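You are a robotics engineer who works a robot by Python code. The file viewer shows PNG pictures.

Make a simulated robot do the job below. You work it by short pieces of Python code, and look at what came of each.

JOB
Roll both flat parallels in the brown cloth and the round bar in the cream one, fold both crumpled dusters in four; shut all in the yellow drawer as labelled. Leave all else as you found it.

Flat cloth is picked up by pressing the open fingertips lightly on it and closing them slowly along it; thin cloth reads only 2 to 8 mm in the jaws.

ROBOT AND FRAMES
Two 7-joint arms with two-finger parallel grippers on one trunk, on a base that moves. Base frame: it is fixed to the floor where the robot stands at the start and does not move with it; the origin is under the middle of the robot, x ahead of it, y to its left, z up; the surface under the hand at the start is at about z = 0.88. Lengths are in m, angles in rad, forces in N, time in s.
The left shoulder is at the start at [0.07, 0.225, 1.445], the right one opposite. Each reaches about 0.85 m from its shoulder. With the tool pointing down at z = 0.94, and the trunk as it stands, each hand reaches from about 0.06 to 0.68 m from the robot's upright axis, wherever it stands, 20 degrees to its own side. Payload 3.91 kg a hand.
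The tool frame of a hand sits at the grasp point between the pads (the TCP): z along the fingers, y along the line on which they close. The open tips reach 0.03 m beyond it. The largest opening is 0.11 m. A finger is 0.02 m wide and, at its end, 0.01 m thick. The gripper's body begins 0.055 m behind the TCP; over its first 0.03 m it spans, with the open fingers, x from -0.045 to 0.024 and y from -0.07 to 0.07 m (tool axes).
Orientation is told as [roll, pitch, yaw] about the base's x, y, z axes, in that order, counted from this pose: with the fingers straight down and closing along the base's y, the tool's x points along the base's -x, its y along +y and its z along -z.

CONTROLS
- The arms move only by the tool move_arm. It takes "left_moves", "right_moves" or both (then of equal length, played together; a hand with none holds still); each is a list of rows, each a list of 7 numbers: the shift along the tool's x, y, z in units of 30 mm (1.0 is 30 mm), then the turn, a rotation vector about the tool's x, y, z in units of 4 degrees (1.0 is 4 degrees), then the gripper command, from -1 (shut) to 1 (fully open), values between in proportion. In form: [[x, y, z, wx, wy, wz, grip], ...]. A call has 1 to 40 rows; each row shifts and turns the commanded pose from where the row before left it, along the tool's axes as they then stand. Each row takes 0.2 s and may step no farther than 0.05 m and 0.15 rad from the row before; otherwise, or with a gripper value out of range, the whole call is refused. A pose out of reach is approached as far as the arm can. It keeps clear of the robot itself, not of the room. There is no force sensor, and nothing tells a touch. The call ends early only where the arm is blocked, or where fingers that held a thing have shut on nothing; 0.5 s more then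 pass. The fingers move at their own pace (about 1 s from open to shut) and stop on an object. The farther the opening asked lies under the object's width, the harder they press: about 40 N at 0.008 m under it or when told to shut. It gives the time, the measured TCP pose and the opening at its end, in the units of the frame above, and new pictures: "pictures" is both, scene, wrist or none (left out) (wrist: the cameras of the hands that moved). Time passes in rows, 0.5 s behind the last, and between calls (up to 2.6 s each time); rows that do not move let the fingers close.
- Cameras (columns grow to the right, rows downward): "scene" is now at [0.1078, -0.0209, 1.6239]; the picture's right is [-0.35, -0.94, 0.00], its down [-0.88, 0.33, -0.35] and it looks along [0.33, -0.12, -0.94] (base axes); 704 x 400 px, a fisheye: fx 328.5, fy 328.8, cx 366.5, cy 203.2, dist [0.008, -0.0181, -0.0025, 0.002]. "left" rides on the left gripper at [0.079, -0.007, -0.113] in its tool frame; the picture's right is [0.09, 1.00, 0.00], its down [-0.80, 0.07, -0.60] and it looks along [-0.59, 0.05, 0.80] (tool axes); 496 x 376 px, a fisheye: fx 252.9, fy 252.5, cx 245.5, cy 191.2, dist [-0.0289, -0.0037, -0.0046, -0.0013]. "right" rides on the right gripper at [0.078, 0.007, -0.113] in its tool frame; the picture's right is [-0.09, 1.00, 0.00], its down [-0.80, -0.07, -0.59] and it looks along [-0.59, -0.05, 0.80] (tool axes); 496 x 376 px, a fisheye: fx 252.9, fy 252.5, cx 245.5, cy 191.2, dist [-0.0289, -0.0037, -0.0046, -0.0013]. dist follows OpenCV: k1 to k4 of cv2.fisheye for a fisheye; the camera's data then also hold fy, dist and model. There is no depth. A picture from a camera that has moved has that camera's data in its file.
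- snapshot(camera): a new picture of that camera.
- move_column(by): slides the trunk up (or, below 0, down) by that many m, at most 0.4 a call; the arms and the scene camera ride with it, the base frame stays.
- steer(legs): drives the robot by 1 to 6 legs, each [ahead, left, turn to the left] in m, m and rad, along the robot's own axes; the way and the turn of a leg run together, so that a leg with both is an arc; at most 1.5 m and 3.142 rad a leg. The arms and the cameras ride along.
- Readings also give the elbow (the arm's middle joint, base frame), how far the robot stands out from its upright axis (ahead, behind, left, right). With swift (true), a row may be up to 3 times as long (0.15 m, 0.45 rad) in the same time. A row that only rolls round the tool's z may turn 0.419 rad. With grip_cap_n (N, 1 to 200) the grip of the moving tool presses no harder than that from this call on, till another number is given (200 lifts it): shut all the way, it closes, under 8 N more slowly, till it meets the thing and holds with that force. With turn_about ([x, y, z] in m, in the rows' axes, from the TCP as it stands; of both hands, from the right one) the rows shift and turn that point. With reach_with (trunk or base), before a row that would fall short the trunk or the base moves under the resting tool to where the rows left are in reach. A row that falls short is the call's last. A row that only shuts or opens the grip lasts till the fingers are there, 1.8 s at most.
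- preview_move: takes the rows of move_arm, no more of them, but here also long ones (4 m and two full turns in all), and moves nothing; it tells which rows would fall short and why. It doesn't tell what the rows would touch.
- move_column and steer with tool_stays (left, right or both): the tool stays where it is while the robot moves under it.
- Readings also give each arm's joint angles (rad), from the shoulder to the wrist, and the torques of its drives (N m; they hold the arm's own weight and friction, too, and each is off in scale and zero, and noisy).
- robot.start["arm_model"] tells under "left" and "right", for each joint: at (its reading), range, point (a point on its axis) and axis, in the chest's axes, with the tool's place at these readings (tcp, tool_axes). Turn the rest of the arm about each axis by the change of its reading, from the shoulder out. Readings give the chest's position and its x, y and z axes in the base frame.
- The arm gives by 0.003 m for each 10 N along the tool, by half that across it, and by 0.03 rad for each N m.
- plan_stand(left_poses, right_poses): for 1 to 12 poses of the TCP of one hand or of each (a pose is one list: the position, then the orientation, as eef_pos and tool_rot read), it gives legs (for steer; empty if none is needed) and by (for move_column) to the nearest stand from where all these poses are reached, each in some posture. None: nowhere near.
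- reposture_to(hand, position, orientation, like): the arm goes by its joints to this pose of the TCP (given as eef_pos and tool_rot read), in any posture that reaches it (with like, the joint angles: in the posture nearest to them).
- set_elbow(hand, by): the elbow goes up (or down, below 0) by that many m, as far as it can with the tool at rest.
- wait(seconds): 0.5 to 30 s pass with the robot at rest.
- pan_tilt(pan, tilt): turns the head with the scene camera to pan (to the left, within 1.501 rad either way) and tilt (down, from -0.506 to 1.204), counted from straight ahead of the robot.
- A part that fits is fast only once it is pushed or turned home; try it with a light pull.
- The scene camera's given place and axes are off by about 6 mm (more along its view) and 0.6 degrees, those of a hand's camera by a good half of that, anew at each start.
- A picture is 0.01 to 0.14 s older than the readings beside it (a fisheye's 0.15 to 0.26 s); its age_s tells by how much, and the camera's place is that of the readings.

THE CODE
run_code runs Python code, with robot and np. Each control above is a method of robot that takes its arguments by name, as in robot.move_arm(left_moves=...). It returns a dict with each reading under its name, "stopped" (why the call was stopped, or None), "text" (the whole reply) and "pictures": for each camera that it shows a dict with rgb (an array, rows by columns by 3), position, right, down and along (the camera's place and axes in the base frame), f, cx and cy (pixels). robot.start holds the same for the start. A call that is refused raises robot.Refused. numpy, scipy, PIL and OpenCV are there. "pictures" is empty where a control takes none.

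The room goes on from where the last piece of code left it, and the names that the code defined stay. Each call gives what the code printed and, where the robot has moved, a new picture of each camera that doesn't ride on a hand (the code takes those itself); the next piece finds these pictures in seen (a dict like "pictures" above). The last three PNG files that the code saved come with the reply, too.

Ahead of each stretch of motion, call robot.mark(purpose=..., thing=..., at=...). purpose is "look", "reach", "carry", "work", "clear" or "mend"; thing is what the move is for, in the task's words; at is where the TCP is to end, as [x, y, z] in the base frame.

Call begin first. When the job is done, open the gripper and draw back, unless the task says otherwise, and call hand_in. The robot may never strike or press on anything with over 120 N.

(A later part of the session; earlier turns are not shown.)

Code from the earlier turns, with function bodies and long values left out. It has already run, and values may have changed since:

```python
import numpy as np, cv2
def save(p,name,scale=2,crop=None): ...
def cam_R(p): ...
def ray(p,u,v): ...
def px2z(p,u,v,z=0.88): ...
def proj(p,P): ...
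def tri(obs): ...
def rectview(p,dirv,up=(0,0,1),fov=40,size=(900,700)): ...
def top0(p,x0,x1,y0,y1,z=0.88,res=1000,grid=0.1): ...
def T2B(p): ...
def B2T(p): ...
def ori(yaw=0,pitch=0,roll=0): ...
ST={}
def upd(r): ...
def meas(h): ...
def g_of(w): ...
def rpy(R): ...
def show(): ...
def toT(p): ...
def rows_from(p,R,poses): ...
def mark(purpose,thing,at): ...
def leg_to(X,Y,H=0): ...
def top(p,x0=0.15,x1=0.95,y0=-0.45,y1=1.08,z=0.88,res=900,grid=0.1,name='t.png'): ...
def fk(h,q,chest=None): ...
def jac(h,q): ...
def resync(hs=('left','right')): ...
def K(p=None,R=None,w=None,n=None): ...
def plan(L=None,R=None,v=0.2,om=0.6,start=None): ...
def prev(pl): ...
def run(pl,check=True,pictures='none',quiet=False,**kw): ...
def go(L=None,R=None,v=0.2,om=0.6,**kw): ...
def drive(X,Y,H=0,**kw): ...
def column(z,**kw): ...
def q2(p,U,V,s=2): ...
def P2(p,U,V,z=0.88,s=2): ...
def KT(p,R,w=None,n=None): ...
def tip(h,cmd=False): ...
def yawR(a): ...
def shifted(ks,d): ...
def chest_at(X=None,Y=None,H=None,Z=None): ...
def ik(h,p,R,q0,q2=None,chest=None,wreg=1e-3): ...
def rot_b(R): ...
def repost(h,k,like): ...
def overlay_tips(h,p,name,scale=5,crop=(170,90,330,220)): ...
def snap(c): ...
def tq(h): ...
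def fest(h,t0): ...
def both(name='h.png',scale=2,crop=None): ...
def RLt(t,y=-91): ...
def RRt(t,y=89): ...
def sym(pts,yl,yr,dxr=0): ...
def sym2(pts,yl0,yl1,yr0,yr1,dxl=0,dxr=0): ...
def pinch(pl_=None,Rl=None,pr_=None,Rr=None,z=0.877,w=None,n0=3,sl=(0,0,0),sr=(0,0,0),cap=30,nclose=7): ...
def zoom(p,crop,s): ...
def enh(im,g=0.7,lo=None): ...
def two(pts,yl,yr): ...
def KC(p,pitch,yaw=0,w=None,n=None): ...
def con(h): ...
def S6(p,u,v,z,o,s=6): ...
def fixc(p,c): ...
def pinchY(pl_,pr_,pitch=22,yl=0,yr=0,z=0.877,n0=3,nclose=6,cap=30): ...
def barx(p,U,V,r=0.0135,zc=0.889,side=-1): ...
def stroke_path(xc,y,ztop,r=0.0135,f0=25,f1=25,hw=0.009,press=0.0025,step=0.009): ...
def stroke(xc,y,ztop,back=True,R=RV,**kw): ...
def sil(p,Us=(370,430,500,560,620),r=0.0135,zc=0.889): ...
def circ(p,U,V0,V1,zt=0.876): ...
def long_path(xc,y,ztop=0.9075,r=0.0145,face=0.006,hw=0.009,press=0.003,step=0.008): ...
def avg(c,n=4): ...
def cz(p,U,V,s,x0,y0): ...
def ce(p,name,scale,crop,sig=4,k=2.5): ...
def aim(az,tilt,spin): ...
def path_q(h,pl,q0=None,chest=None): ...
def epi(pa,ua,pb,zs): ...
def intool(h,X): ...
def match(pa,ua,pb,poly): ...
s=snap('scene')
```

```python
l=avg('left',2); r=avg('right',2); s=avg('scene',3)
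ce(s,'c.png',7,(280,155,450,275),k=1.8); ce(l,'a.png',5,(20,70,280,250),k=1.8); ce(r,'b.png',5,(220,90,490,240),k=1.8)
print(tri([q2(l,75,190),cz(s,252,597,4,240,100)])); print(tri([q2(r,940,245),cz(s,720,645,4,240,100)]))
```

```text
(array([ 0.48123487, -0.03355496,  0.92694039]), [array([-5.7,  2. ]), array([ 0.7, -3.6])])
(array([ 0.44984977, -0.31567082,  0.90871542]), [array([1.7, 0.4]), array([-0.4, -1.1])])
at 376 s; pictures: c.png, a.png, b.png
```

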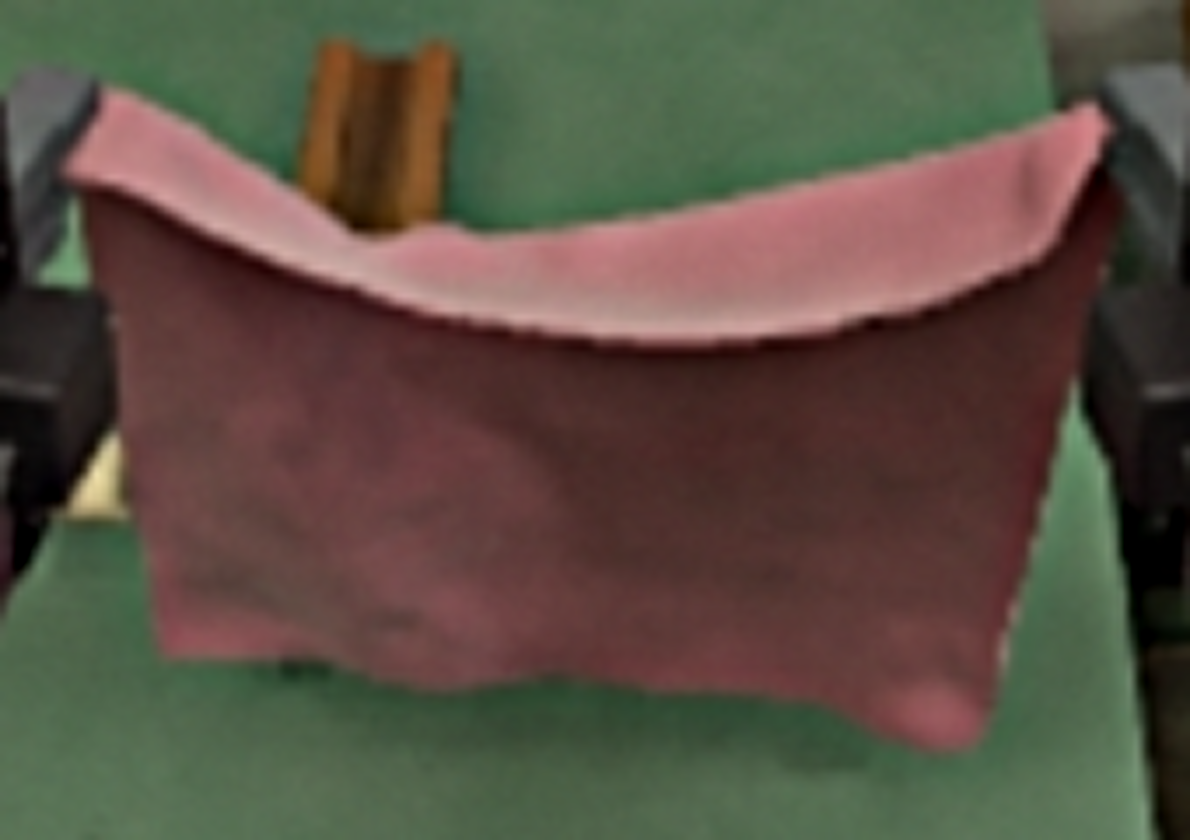

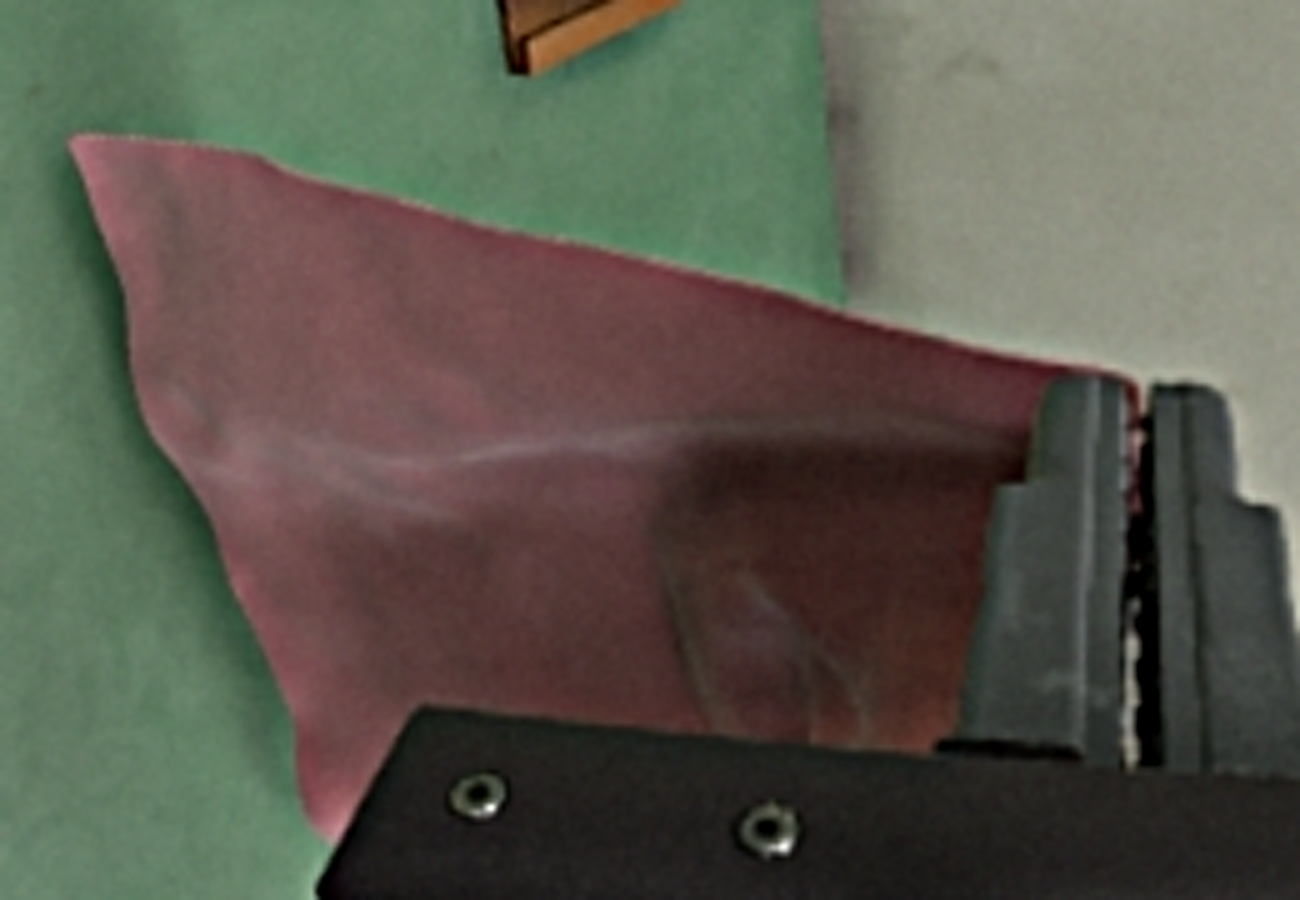

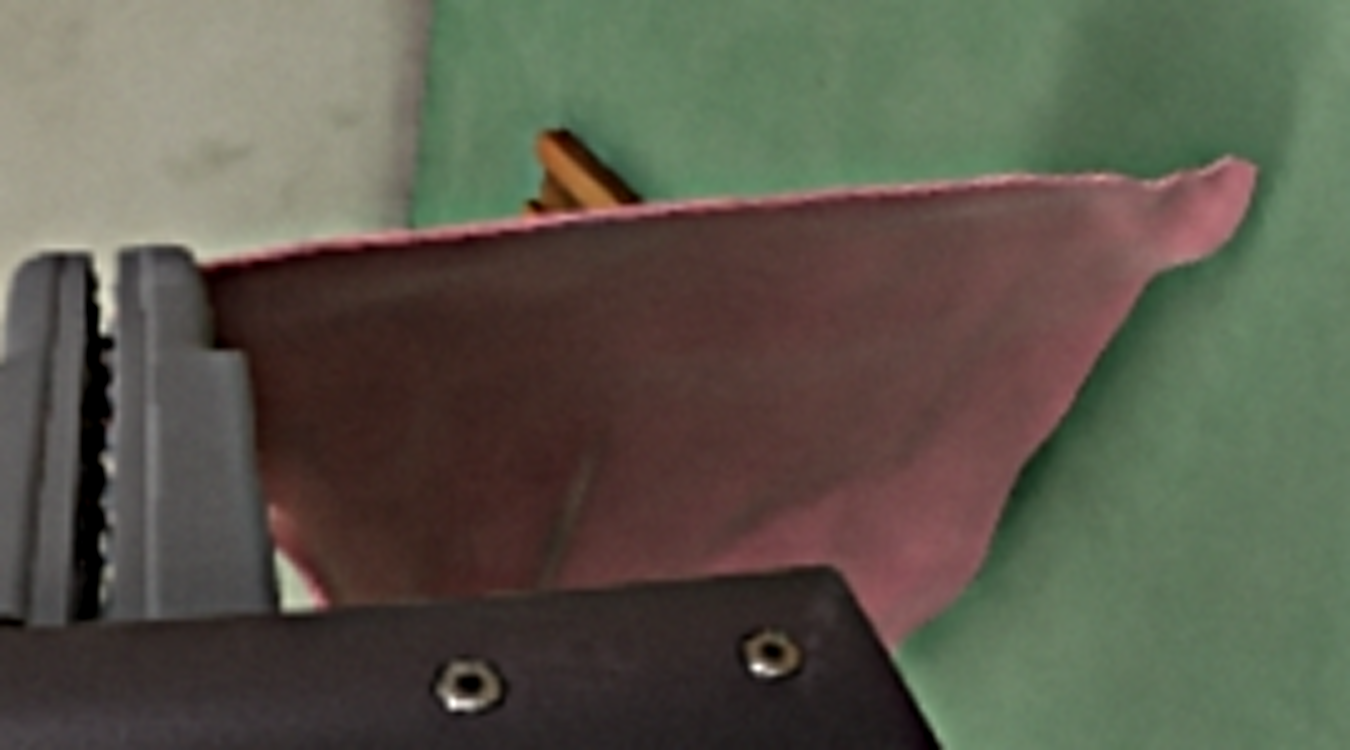

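```python
print(ST['stands out'])
mark('work','lay the lower half of the pink duster flat',[0.52,-0.05,1.05])
drive(-0.09,-0.186)
X0=(tip('left')[0]+tip('right')[0])/2; print(X0,tip('left'),tip('right'))
YC=-0.1875; HW=0.134
def duo(x,z,t,az=10,n=None,hw=None,w=None,yc=None,dl=(0,0,0),dr=(0,0,0)):
    hw=HW if hw is None else hw; yc=YC if yc is None else yc
    return KT(np.array([x,yc+hw,z])+dl,aim(-az,t,-90),w,n),KT(np.array([x,yc-hw,z])+dr,aim(az,t,90),w,n)
def go2(ks,**kw): return go([k[0] for k in ks],[k[1] for k in ks],**kw)
go2([duo(X0+0.005,1.195,68,n=3),duo(X0+0.055,1.158,65,8,n=3),duo(X0+0.185,1.035,55,5,n=8)])
show()
l,r=both('d6.png'); s=snap('scene'); save(s,'s.png',4,(240,100,500,310))
```

```text
[0.48, 0.26, 0.44, 0.42]
stopped None
0.38689225942888894 [ 0.38659236 -0.05795878  1.22080342] [ 0.38719216 -0.31285428  1.22070117]
left err mm [ 2.5 -0.  -2.1] rot 0.29 w 0.0018 tq [12.06, -0.93, 1.82, 8.53, 0.56, 0.68, 0.02]
right err mm [ 2.  -0.2 -0.7] rot 0.17 w 0.0018 tq [9.79, 0.44, 2.63, 11.49, 0.52, 0.7, -0.1]
left [ 0.5499 -0.0514  1.0501] rpy [ 54.8   0.2 -95.1] w 0.0018 q [0.206, 0.225, -0.452, 1.532, 0.117, -0.728, -1.229] elb [0.06 0.1  1.16]
right [ 0.5494 -0.3238  1.0515] rpy [-55.    0.   95.2] w 0.0018 q [0.176, 0.197, -0.393, 1.548, 0.105, -0.723, -1.278] elb [ 0.05 -0.46  1.16]
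t 382.0 robot [-0.089 -0.186] 0.005 chest z 1.4434 stopped None
at 382 s; pictures: scene, d6.png, s.png
```

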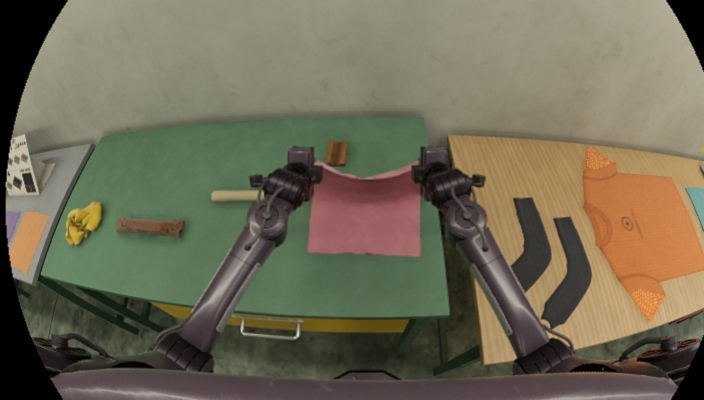

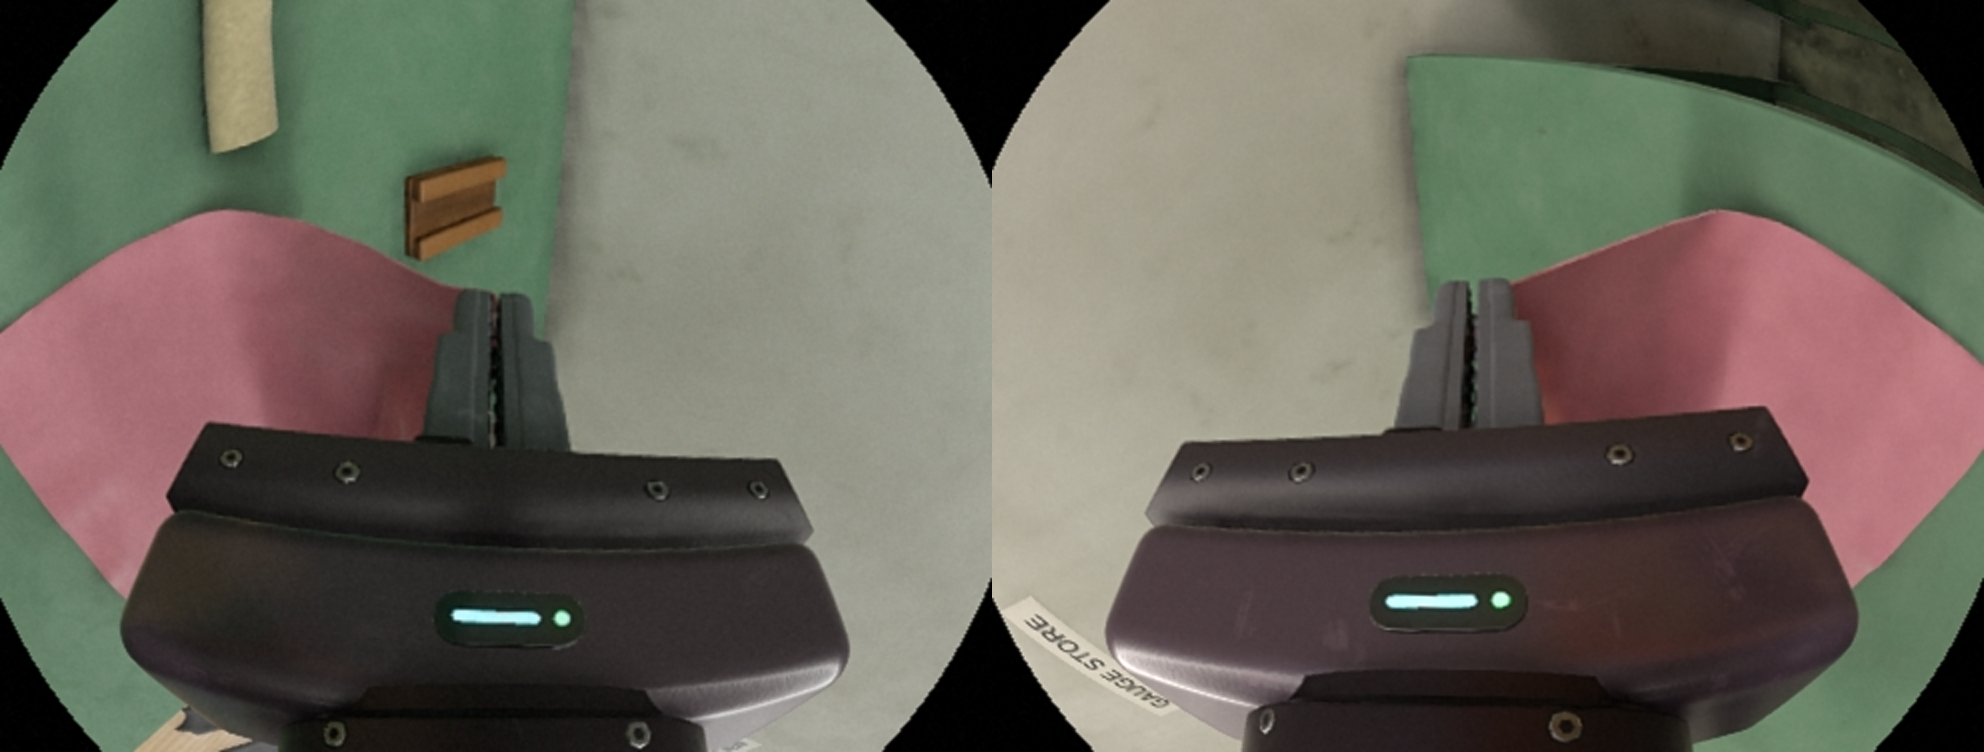

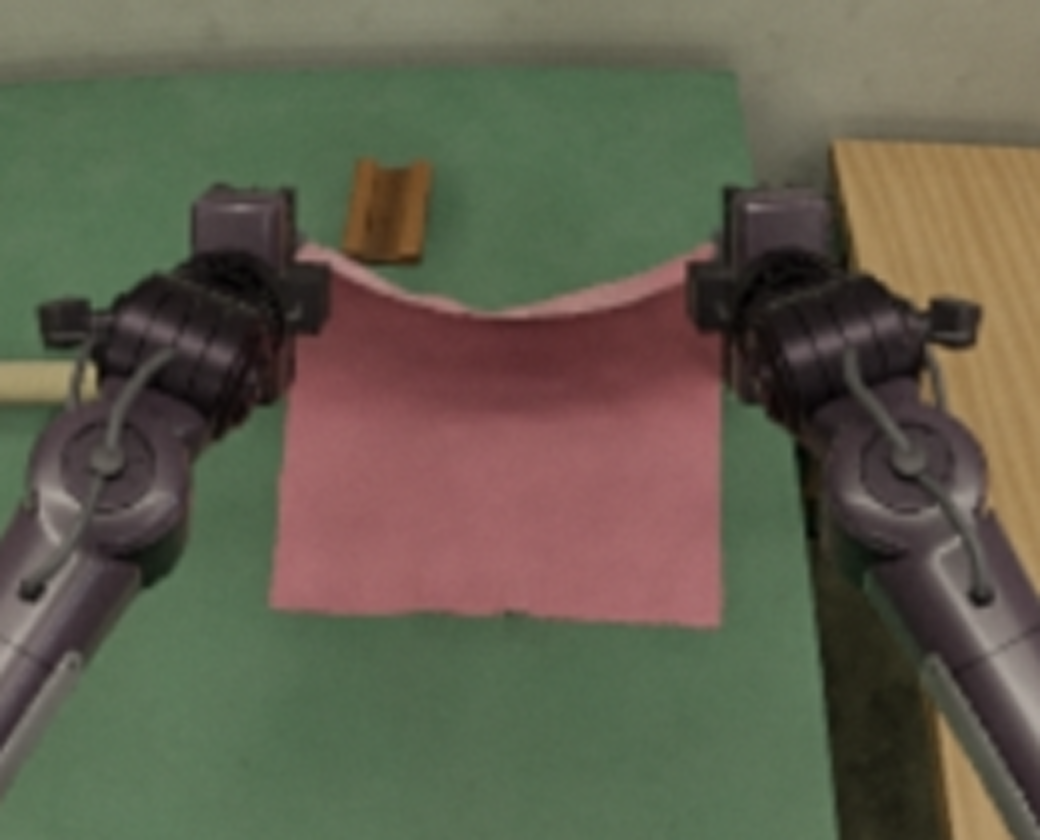

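```python
s=avg('scene',3)
print([np.round(px2z(*cz(s,U,V,4,240,100),0.878),4) for U,V in[(271,607),(500,614),(721,627),(283,450),(721,450)]])
print([P2(l,U,V,0.878) for U,V in[(0,332),(60,285),(120,245),(0,442),(60,520),(120,592)]])
print([P2(r,U-992,V,0.878) for U,V in[(1984,372),(1900,305),(1830,258),(1984,432),(1920,517),(1862,580)]])
top(s,0.28,0.68,-0.40,0.02,z=0.878,res=2200,grid=0.05,name='t.png')
```

```text
[array([ 0.3987, -0.0323,  0.878 ]), array([ 0.3954, -0.1797,  0.878 ]), array([ 0.3853, -0.3206,  0.878 ]), array([ 0.5181, -0.0295,  0.878 ]), array([ 0.5186, -0.3313,  0.878 ])]
[array([ 0.433 , -0.0383,  0.878 ]), array([ 0.4701, -0.0362,  0.878 ]), array([ 0.5045, -0.034 ,  0.878 ]), array([ 0.4047, -0.0829,  0.878 ]), array([ 0.4066, -0.1429,  0.878 ]), array([ 0.4037, -0.2166,  0.878 ])]
[array([ 0.4141, -0.3205,  0.878 ]), array([ 0.4693, -0.3223,  0.878 ]), array([ 0.511 , -0.3245,  0.878 ]), array([ 0.3968, -0.2964,  0.878 ]), array([ 0.3979, -0.2315,  0.878 ]), array([ 0.3975, -0.1648,  0.878 ])]
at 382 s; pictures: t.png
```

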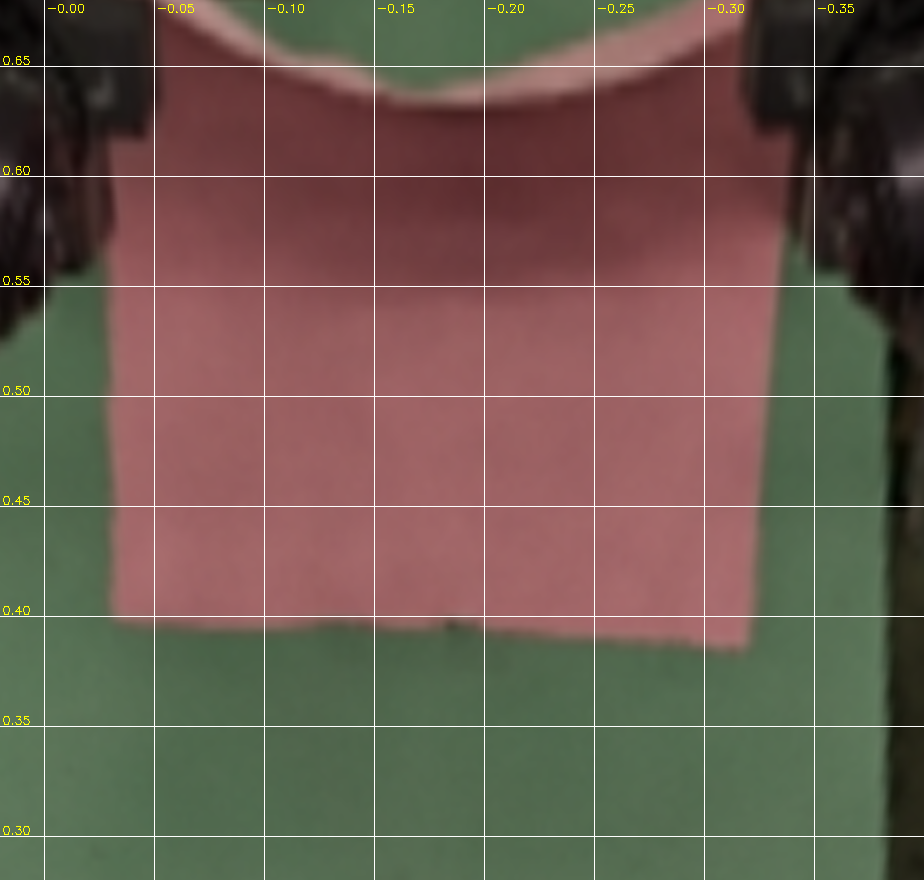

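```python
mark('work','fold the pink duster in half',[0.405,-0.047,0.925])
kw=dict(yc=-0.183,hw=0.1365,dl=(0.004,0,0),dr=(-0.004,0,0))
go2([duo(0.515,1.012,52,5,n=3,**kw),duo(0.452,0.965,45,3,n=4,**kw),duo(0.422,0.908,40,0,n=4,**kw)])
show()
l,r=both('d7.png'); s=snap('scene'); save(s,'s.png',4,(240,100,500,310))
```

```text
left err mm [ 1.1 -0.  -0.5] rot 0.25 w 0.0018 tq [7.7, -0.79, 0.93, 7.61, 0.46, 0.62, 0.05]
right err mm [ 1.5  0.  -0.5] rot 0.18 w 0.0018 tq [5.66, 0.6, 1.69, 10.85, 0.39, 0.55, -0.09]
left [ 0.4078 -0.0465  0.9305] rpy [ 39.8  -0.2 -90. ] w 0.0018 q [-0.087, 0.279, -0.541, 1.625, 0.283, -0.798, -1.204] elb [-0.03  0.11  1.15]
right [ 0.4003 -0.3195  0.9305] rpy [-39.9  -0.1  90.1] w 0.0018 q [-0.129, 0.244, -0.515, 1.644, 0.318, -0.785, -1.272] elb [-0.04 -0.47  1.15]
t 385.6 robot [-0.089 -0.186] 0.005 chest z 1.4433 stopped None
at 386 s; pictures: scene, d7.png, s.png
```

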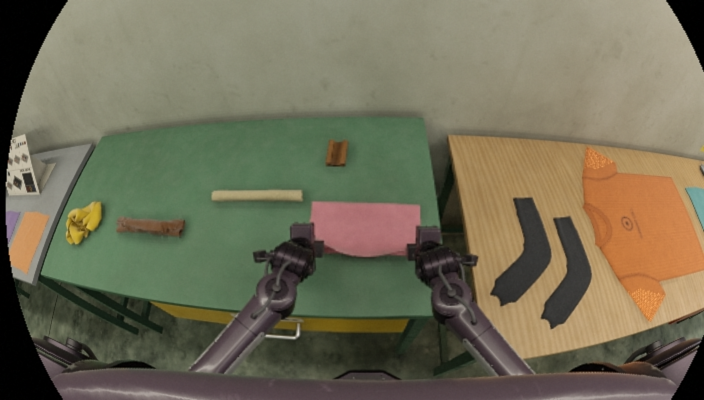

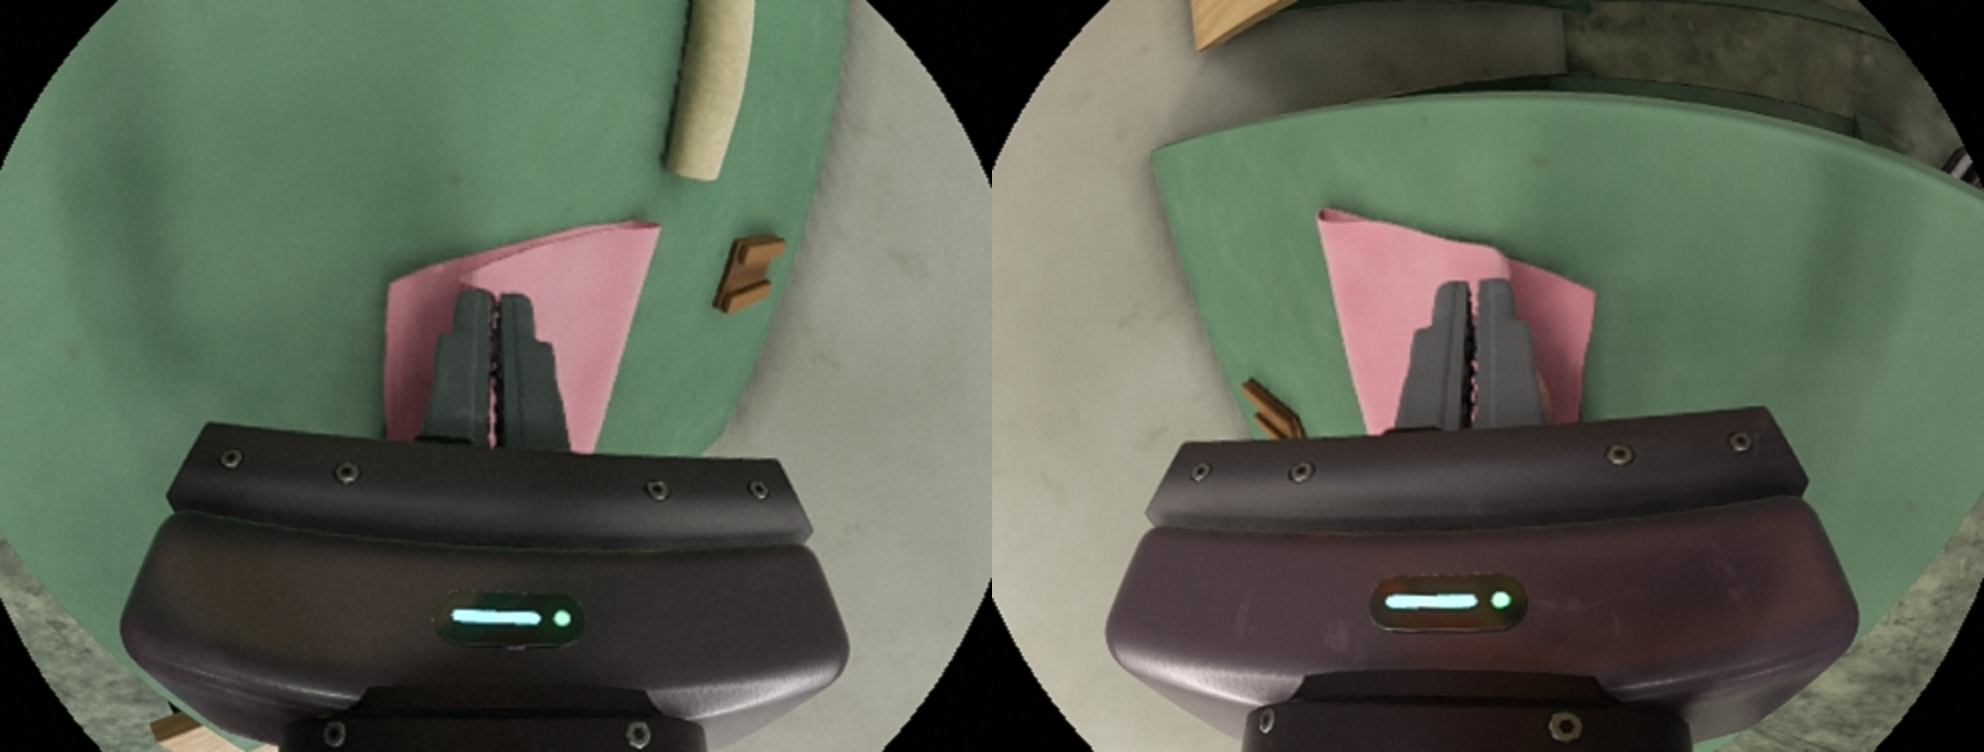

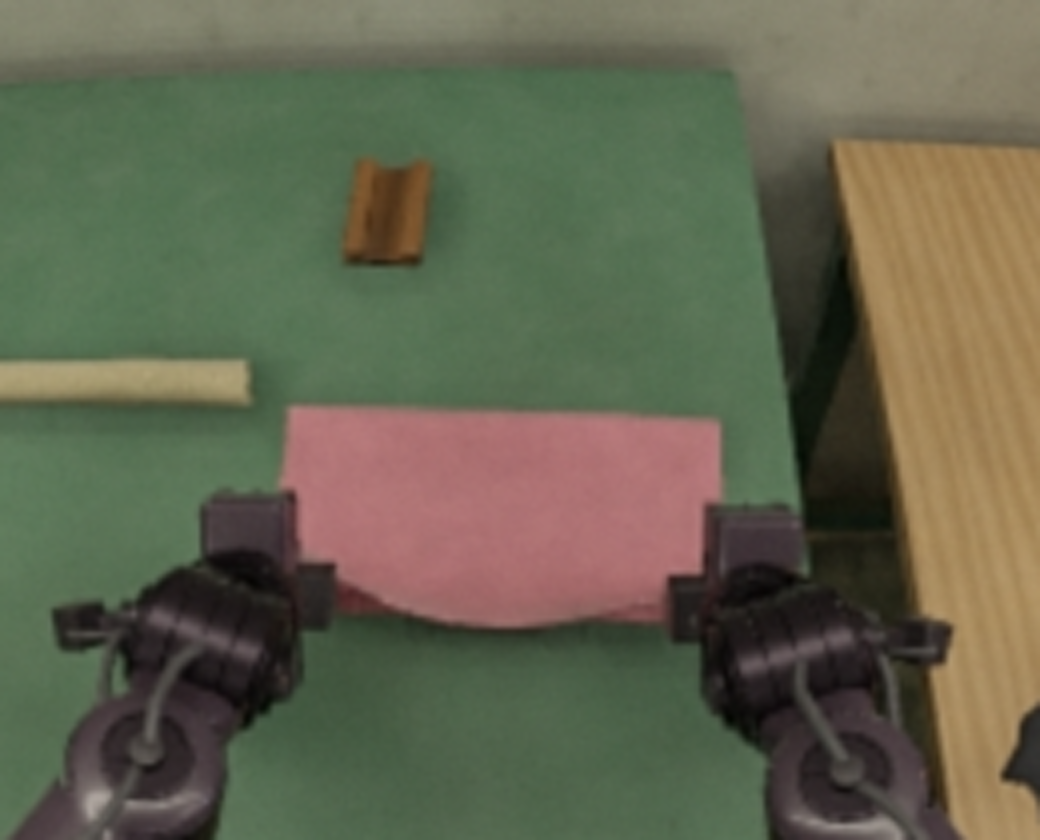

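```python
l=avg('left',3); r=avg('right',3); s=avg('scene',3)
ce(l,'a.png',7,(180,100,340,230),k=2); ce(r,'b.png',7,(150,95,320,225),k=2)
top(s,0.33,0.60,-0.37,0.02,z=0.880,res=3000,grid=0.05,name='t.png')
print(P2(l,390,283,0.878),P2(l,658,224,0.884),P2(r,1595-992,292,0.878),P2(r,1322-992,212,0.884))
```

```text
[ 0.4056 -0.041   0.878 ] [ 0.5569 -0.0367  0.884 ] [ 0.3924 -0.3192  0.878 ] [ 0.5381 -0.3309  0.884 ]
at 386 s; pictures: a.png, b.png, t.png
```

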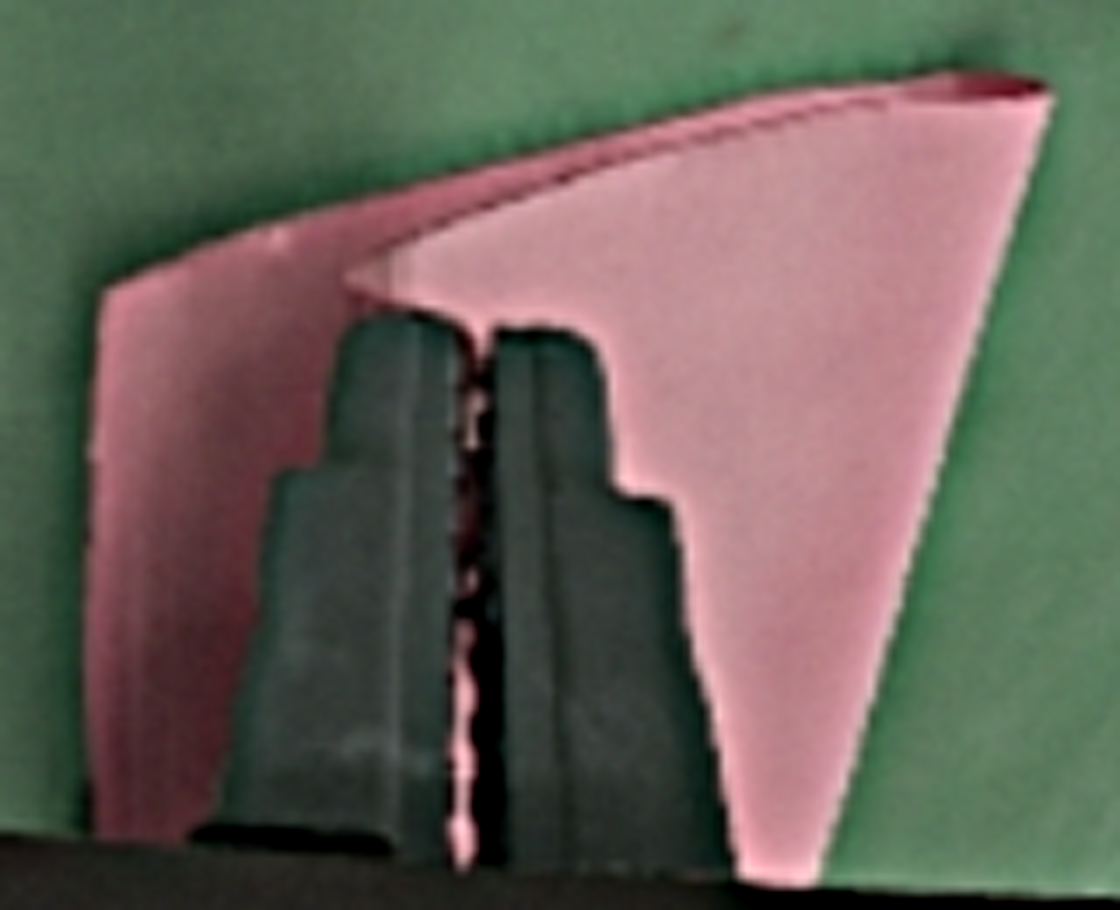

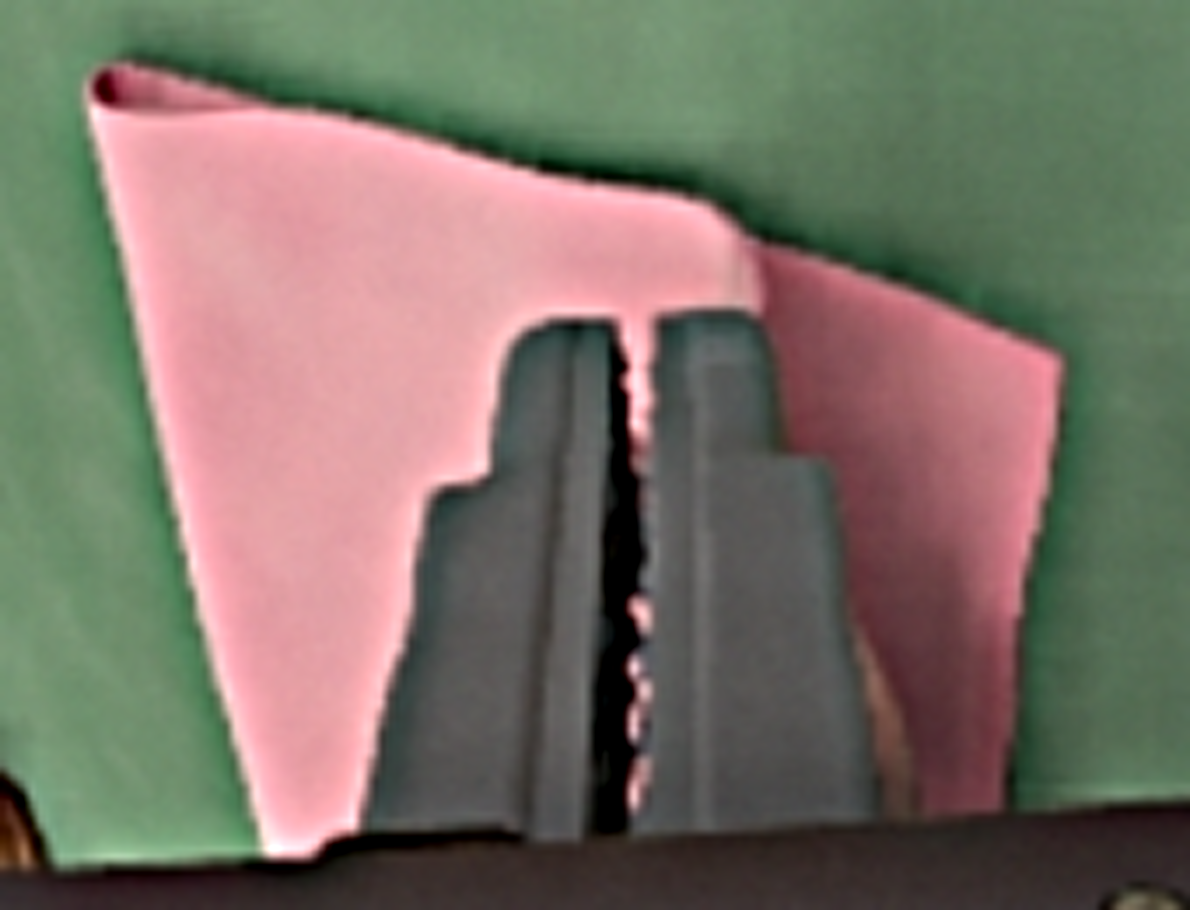

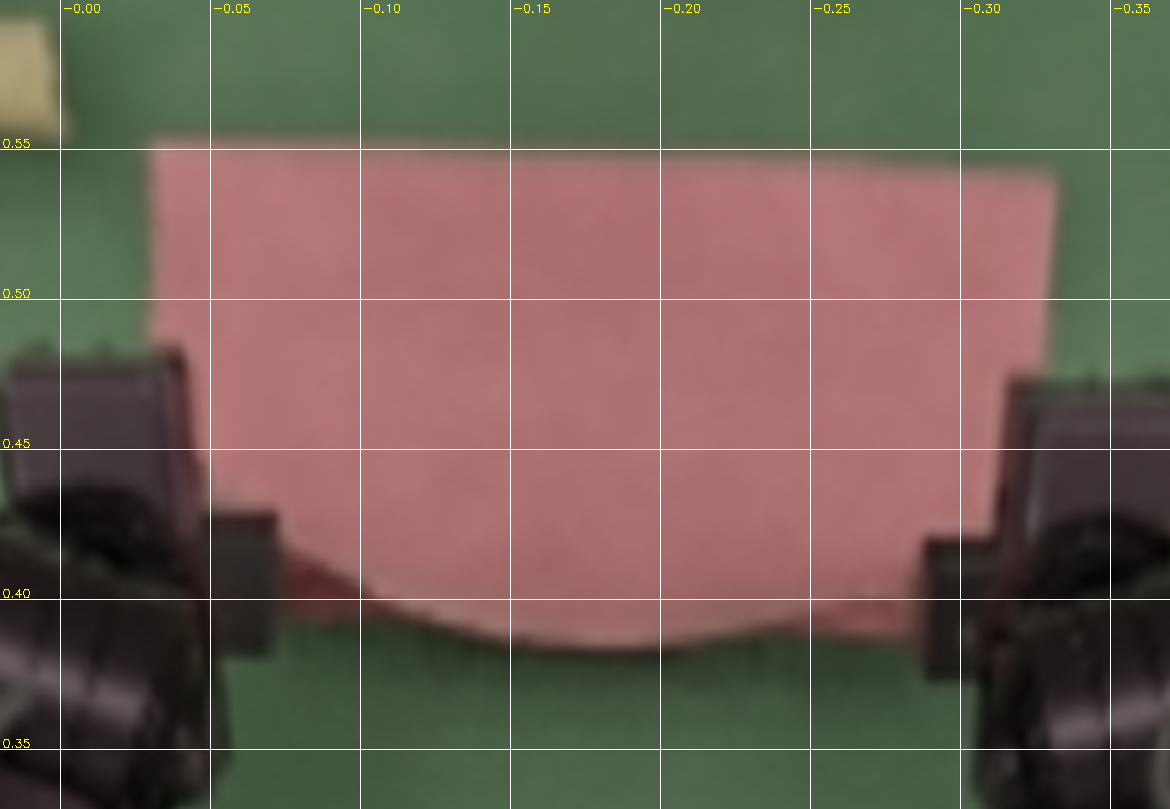

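```python
kw=dict(yc=-0.183,hw=0.138,dl=(0.005,0,0),dr=(-0.005,0,0))
go2([duo(0.410,0.897,40,0,n=2,**kw)])
mark('clear','pink duster',[0.36,-0.045,0.96])
go2([duo(0.410,0.899,40,0,n=2,w=0.018,**kw),duo(0.410,0.899,40,0,n=1,**kw),duo(0.385,0.915,40,0,n=2,**kw),duo(0.375,0.95,35,0,n=2,**kw)])
l,r=both('d8.png'); s=avg('scene',2); top(s,0.33,0.60,-0.37,0.02,z=0.880,res=3000,grid=0.05,name='t.png')
```

```text
left err mm [ 1.2  0.2 -0.7] rot 0.22 w 0.0018 tq [7.42, -1.08, 1.32, 7.35, 0.31, 0.38, 0.06]
right err mm [ 1.1 -0.4 -0.9] rot 0.13 w 0.0018 tq [5.56, -0.32, 1.38, 10.26, 0.31, 0.5, -0.11]
left err mm [ 1.3  0.5 -0.8] rot 0.23 w 0.0179 tq [6.54, 0.04, 1.28, 8.28, 0.25, 0.56, 0.05]
right err mm [ 1.5 -0.8 -0.8] rot 0.21 w 0.0177 tq [4.58, 1.0, 0.88, 10.53, 0.31, 0.48, -0.13]
at 389 s; pictures: scene, d8.png, t.png
```

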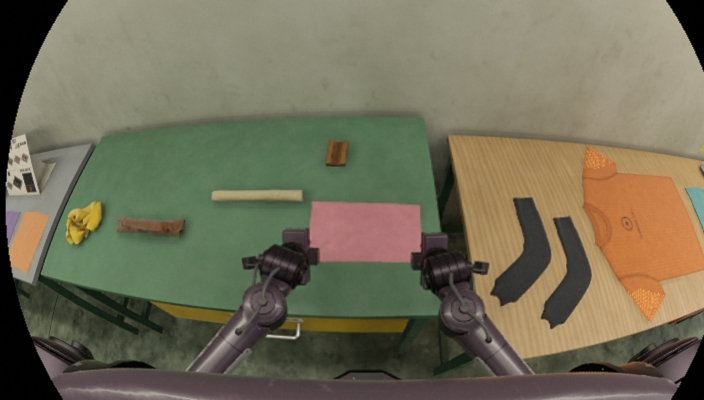

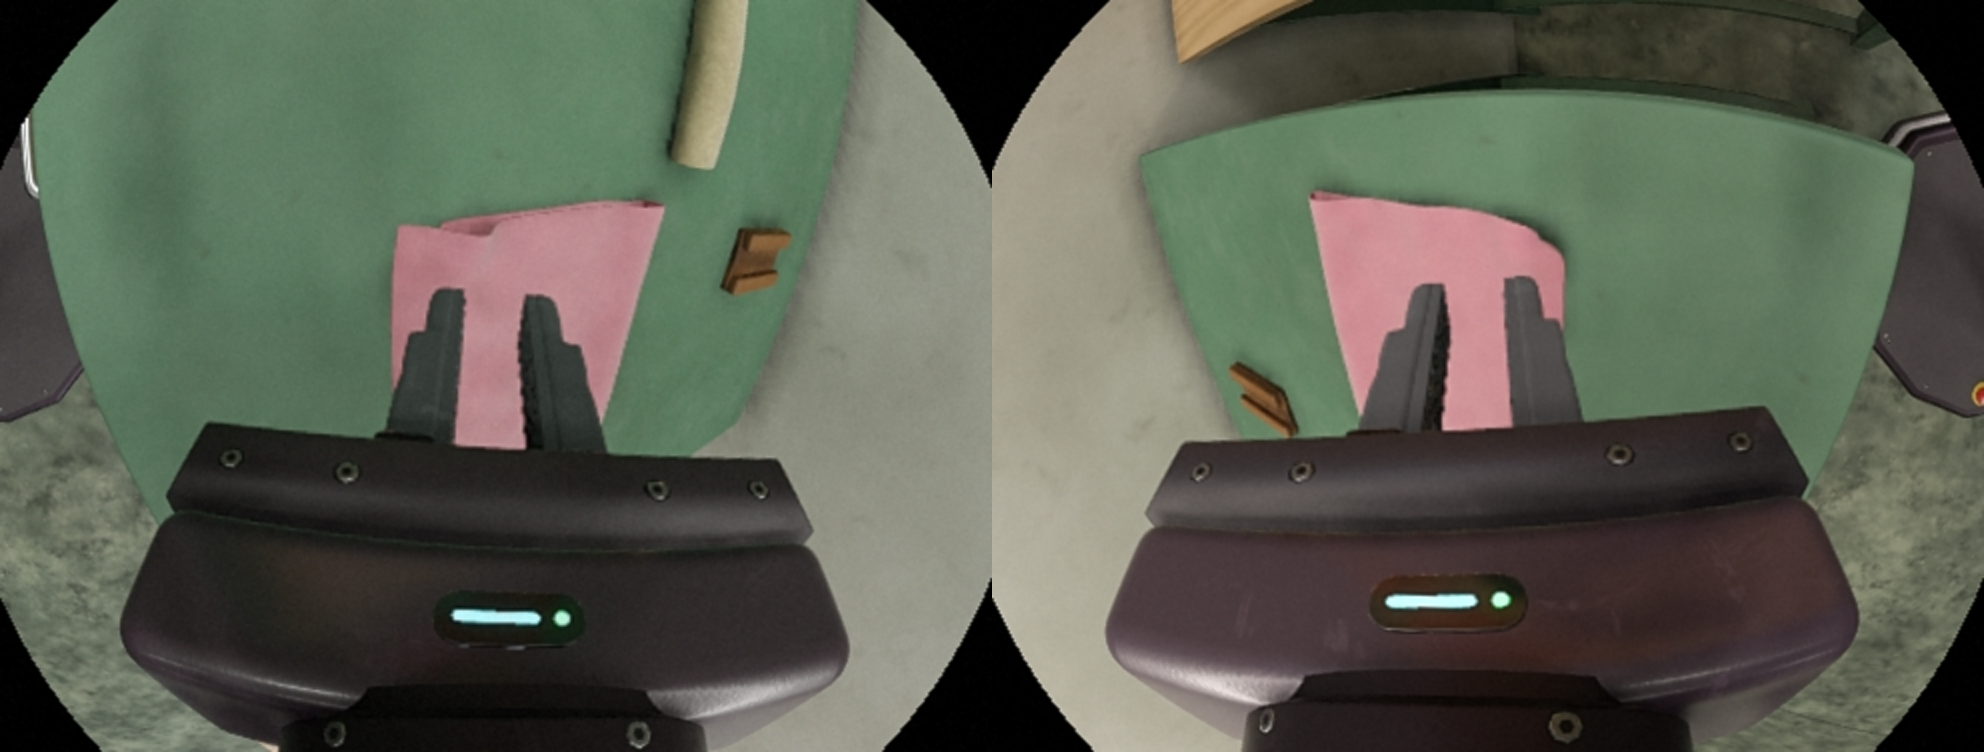

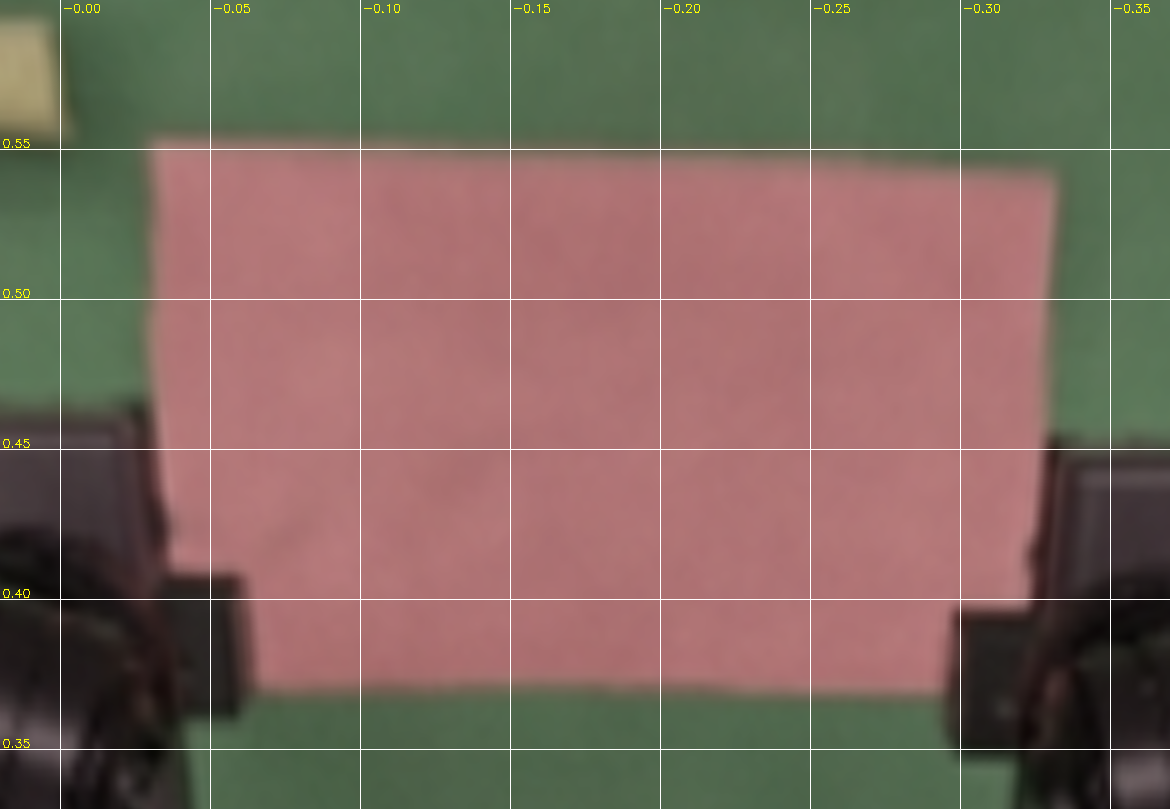

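```python
l=avg('left',3); r=avg('right',3)
ce(l,'a.png',7,(180,90,340,200),k=2.5); ce(r,'b.png',7,(150,85,310,195),k=2.5)
print([P2(l,U,V,0.879) for U,V in[(398,226),(443,224),(493,235),(662,205),(392,380)]])
print([P2(r,U-992,V,0.879) for U,V in[(1565,262),(1535,232),(1480,210),(1313,192),(1563,320)]])
```

```text
[array([ 0.3807, -0.0351,  0.879 ]), array([ 0.4025, -0.0373,  0.879 ]), array([ 0.4303, -0.0463,  0.879 ]), array([ 0.561 , -0.0378,  0.879 ]), array([ 0.3772, -0.1135,  0.879 ])]
[array([ 0.3744, -0.3088,  0.879 ]), array([ 0.3889, -0.3205,  0.879 ]), array([ 0.4176, -0.3274,  0.879 ]), array([ 0.5436, -0.3298,  0.879 ]), array([ 0.3755, -0.2788,  0.879 ])]
at 389 s; pictures: a.png, b.png
```

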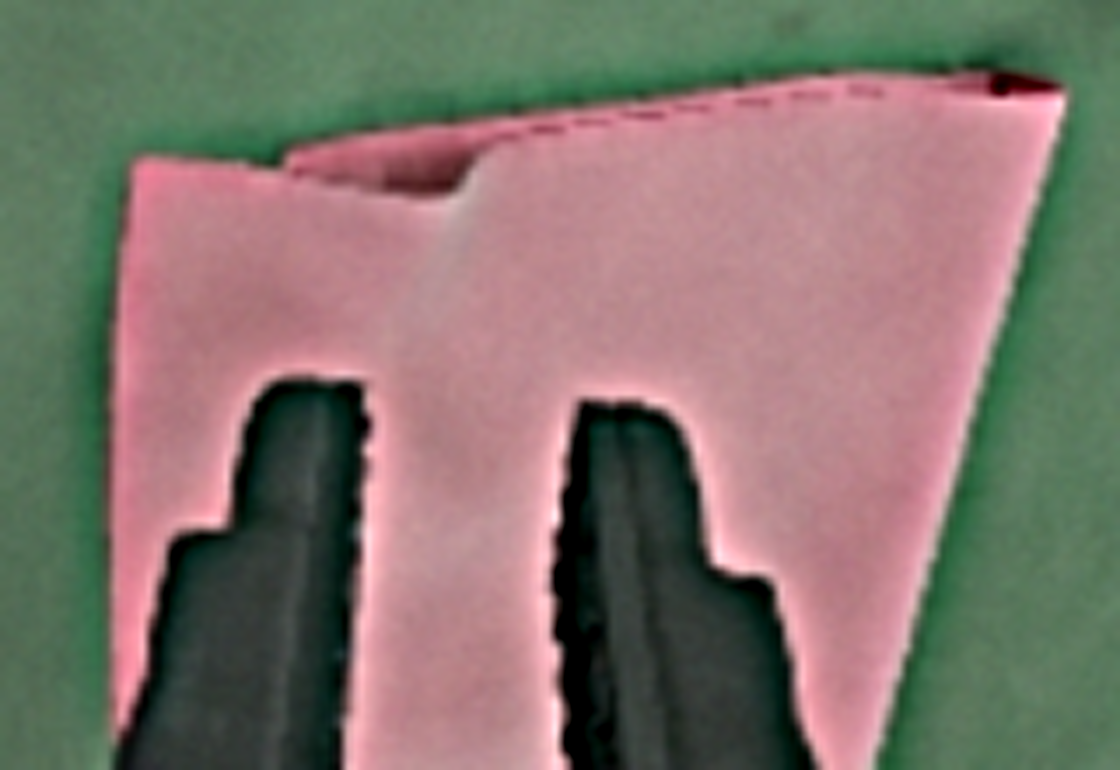

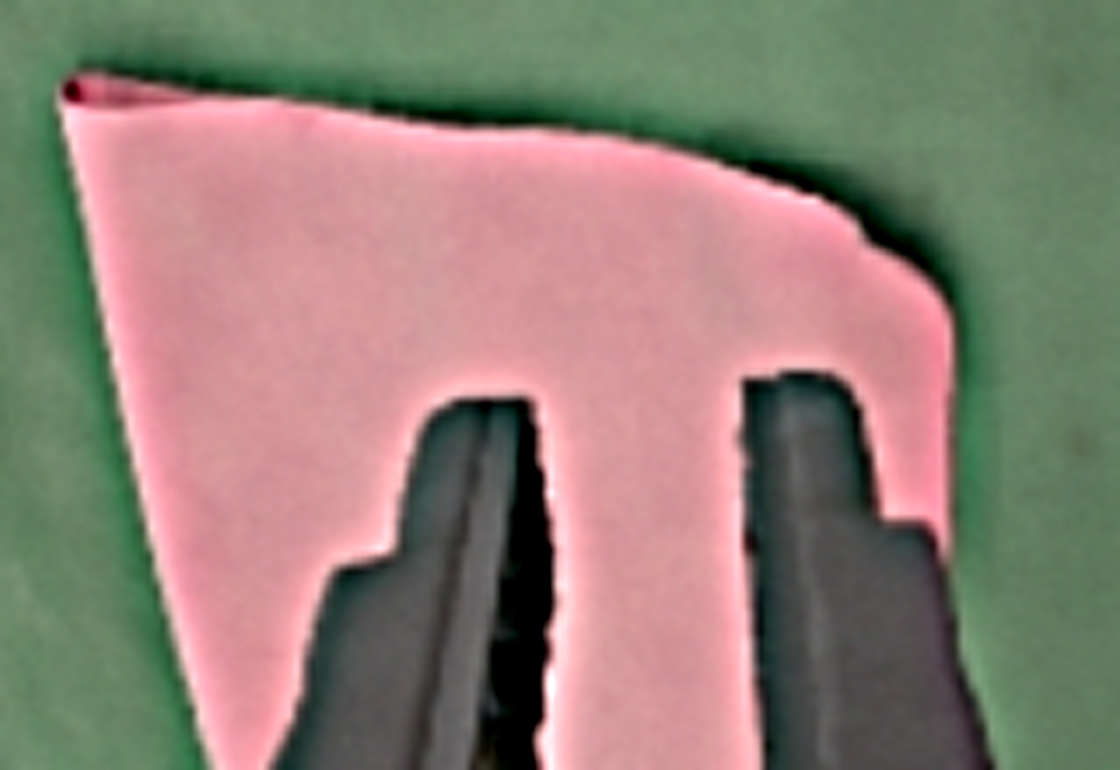

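```python
mark('mend','pink duster, top edge',[0.385,-0.063,0.905])
go([KC([0.387,-0.064,0.905],22,0,w=0.036)],[KC([0.382,-0.280,0.905],22,0,w=0.036)],om=0.72); resync()
show(); l,r=both('d9.png')
print(con('left'),con('right'))
```

```text
left err mm [ 1.4 -0.4 -0.7] rot 0.35 w 0.0359 tq [7.65, -4.34, -2.37, 8.15, -0.24, 0.42, 0.0]
right err mm [ 1.3  0.1 -0.3] rot 0.16 w 0.0348 tq [5.99, -5.5, -1.56, 10.66, -0.17, 0.35, -0.18]
left [ 0.3855 -0.0644  0.9355] rpy [ -0.2 -21.9  -0.2] w 0.0359 q [-0.11, -0.145, -0.274, 1.614, 0.567, -1.096, -0.342] elb [-0.03 -0.01  1.15]
right [ 0.3804 -0.2799  0.9359] rpy [ -0.1 -21.9   0.1] w 0.0348 q [-0.098, -0.131, -0.37, 1.597, 0.649, -1.091, -0.311] elb [-0.03 -0.36  1.15]
t 391.6 robot [-0.089 -0.186] 0.005 chest z 1.4438 stopped None
[ 0.38829775 -0.06449259  0.9043076 ] [ 0.38323583 -0.27994066  0.90470743]
at 392 s; pictures: scene, d9.png
```

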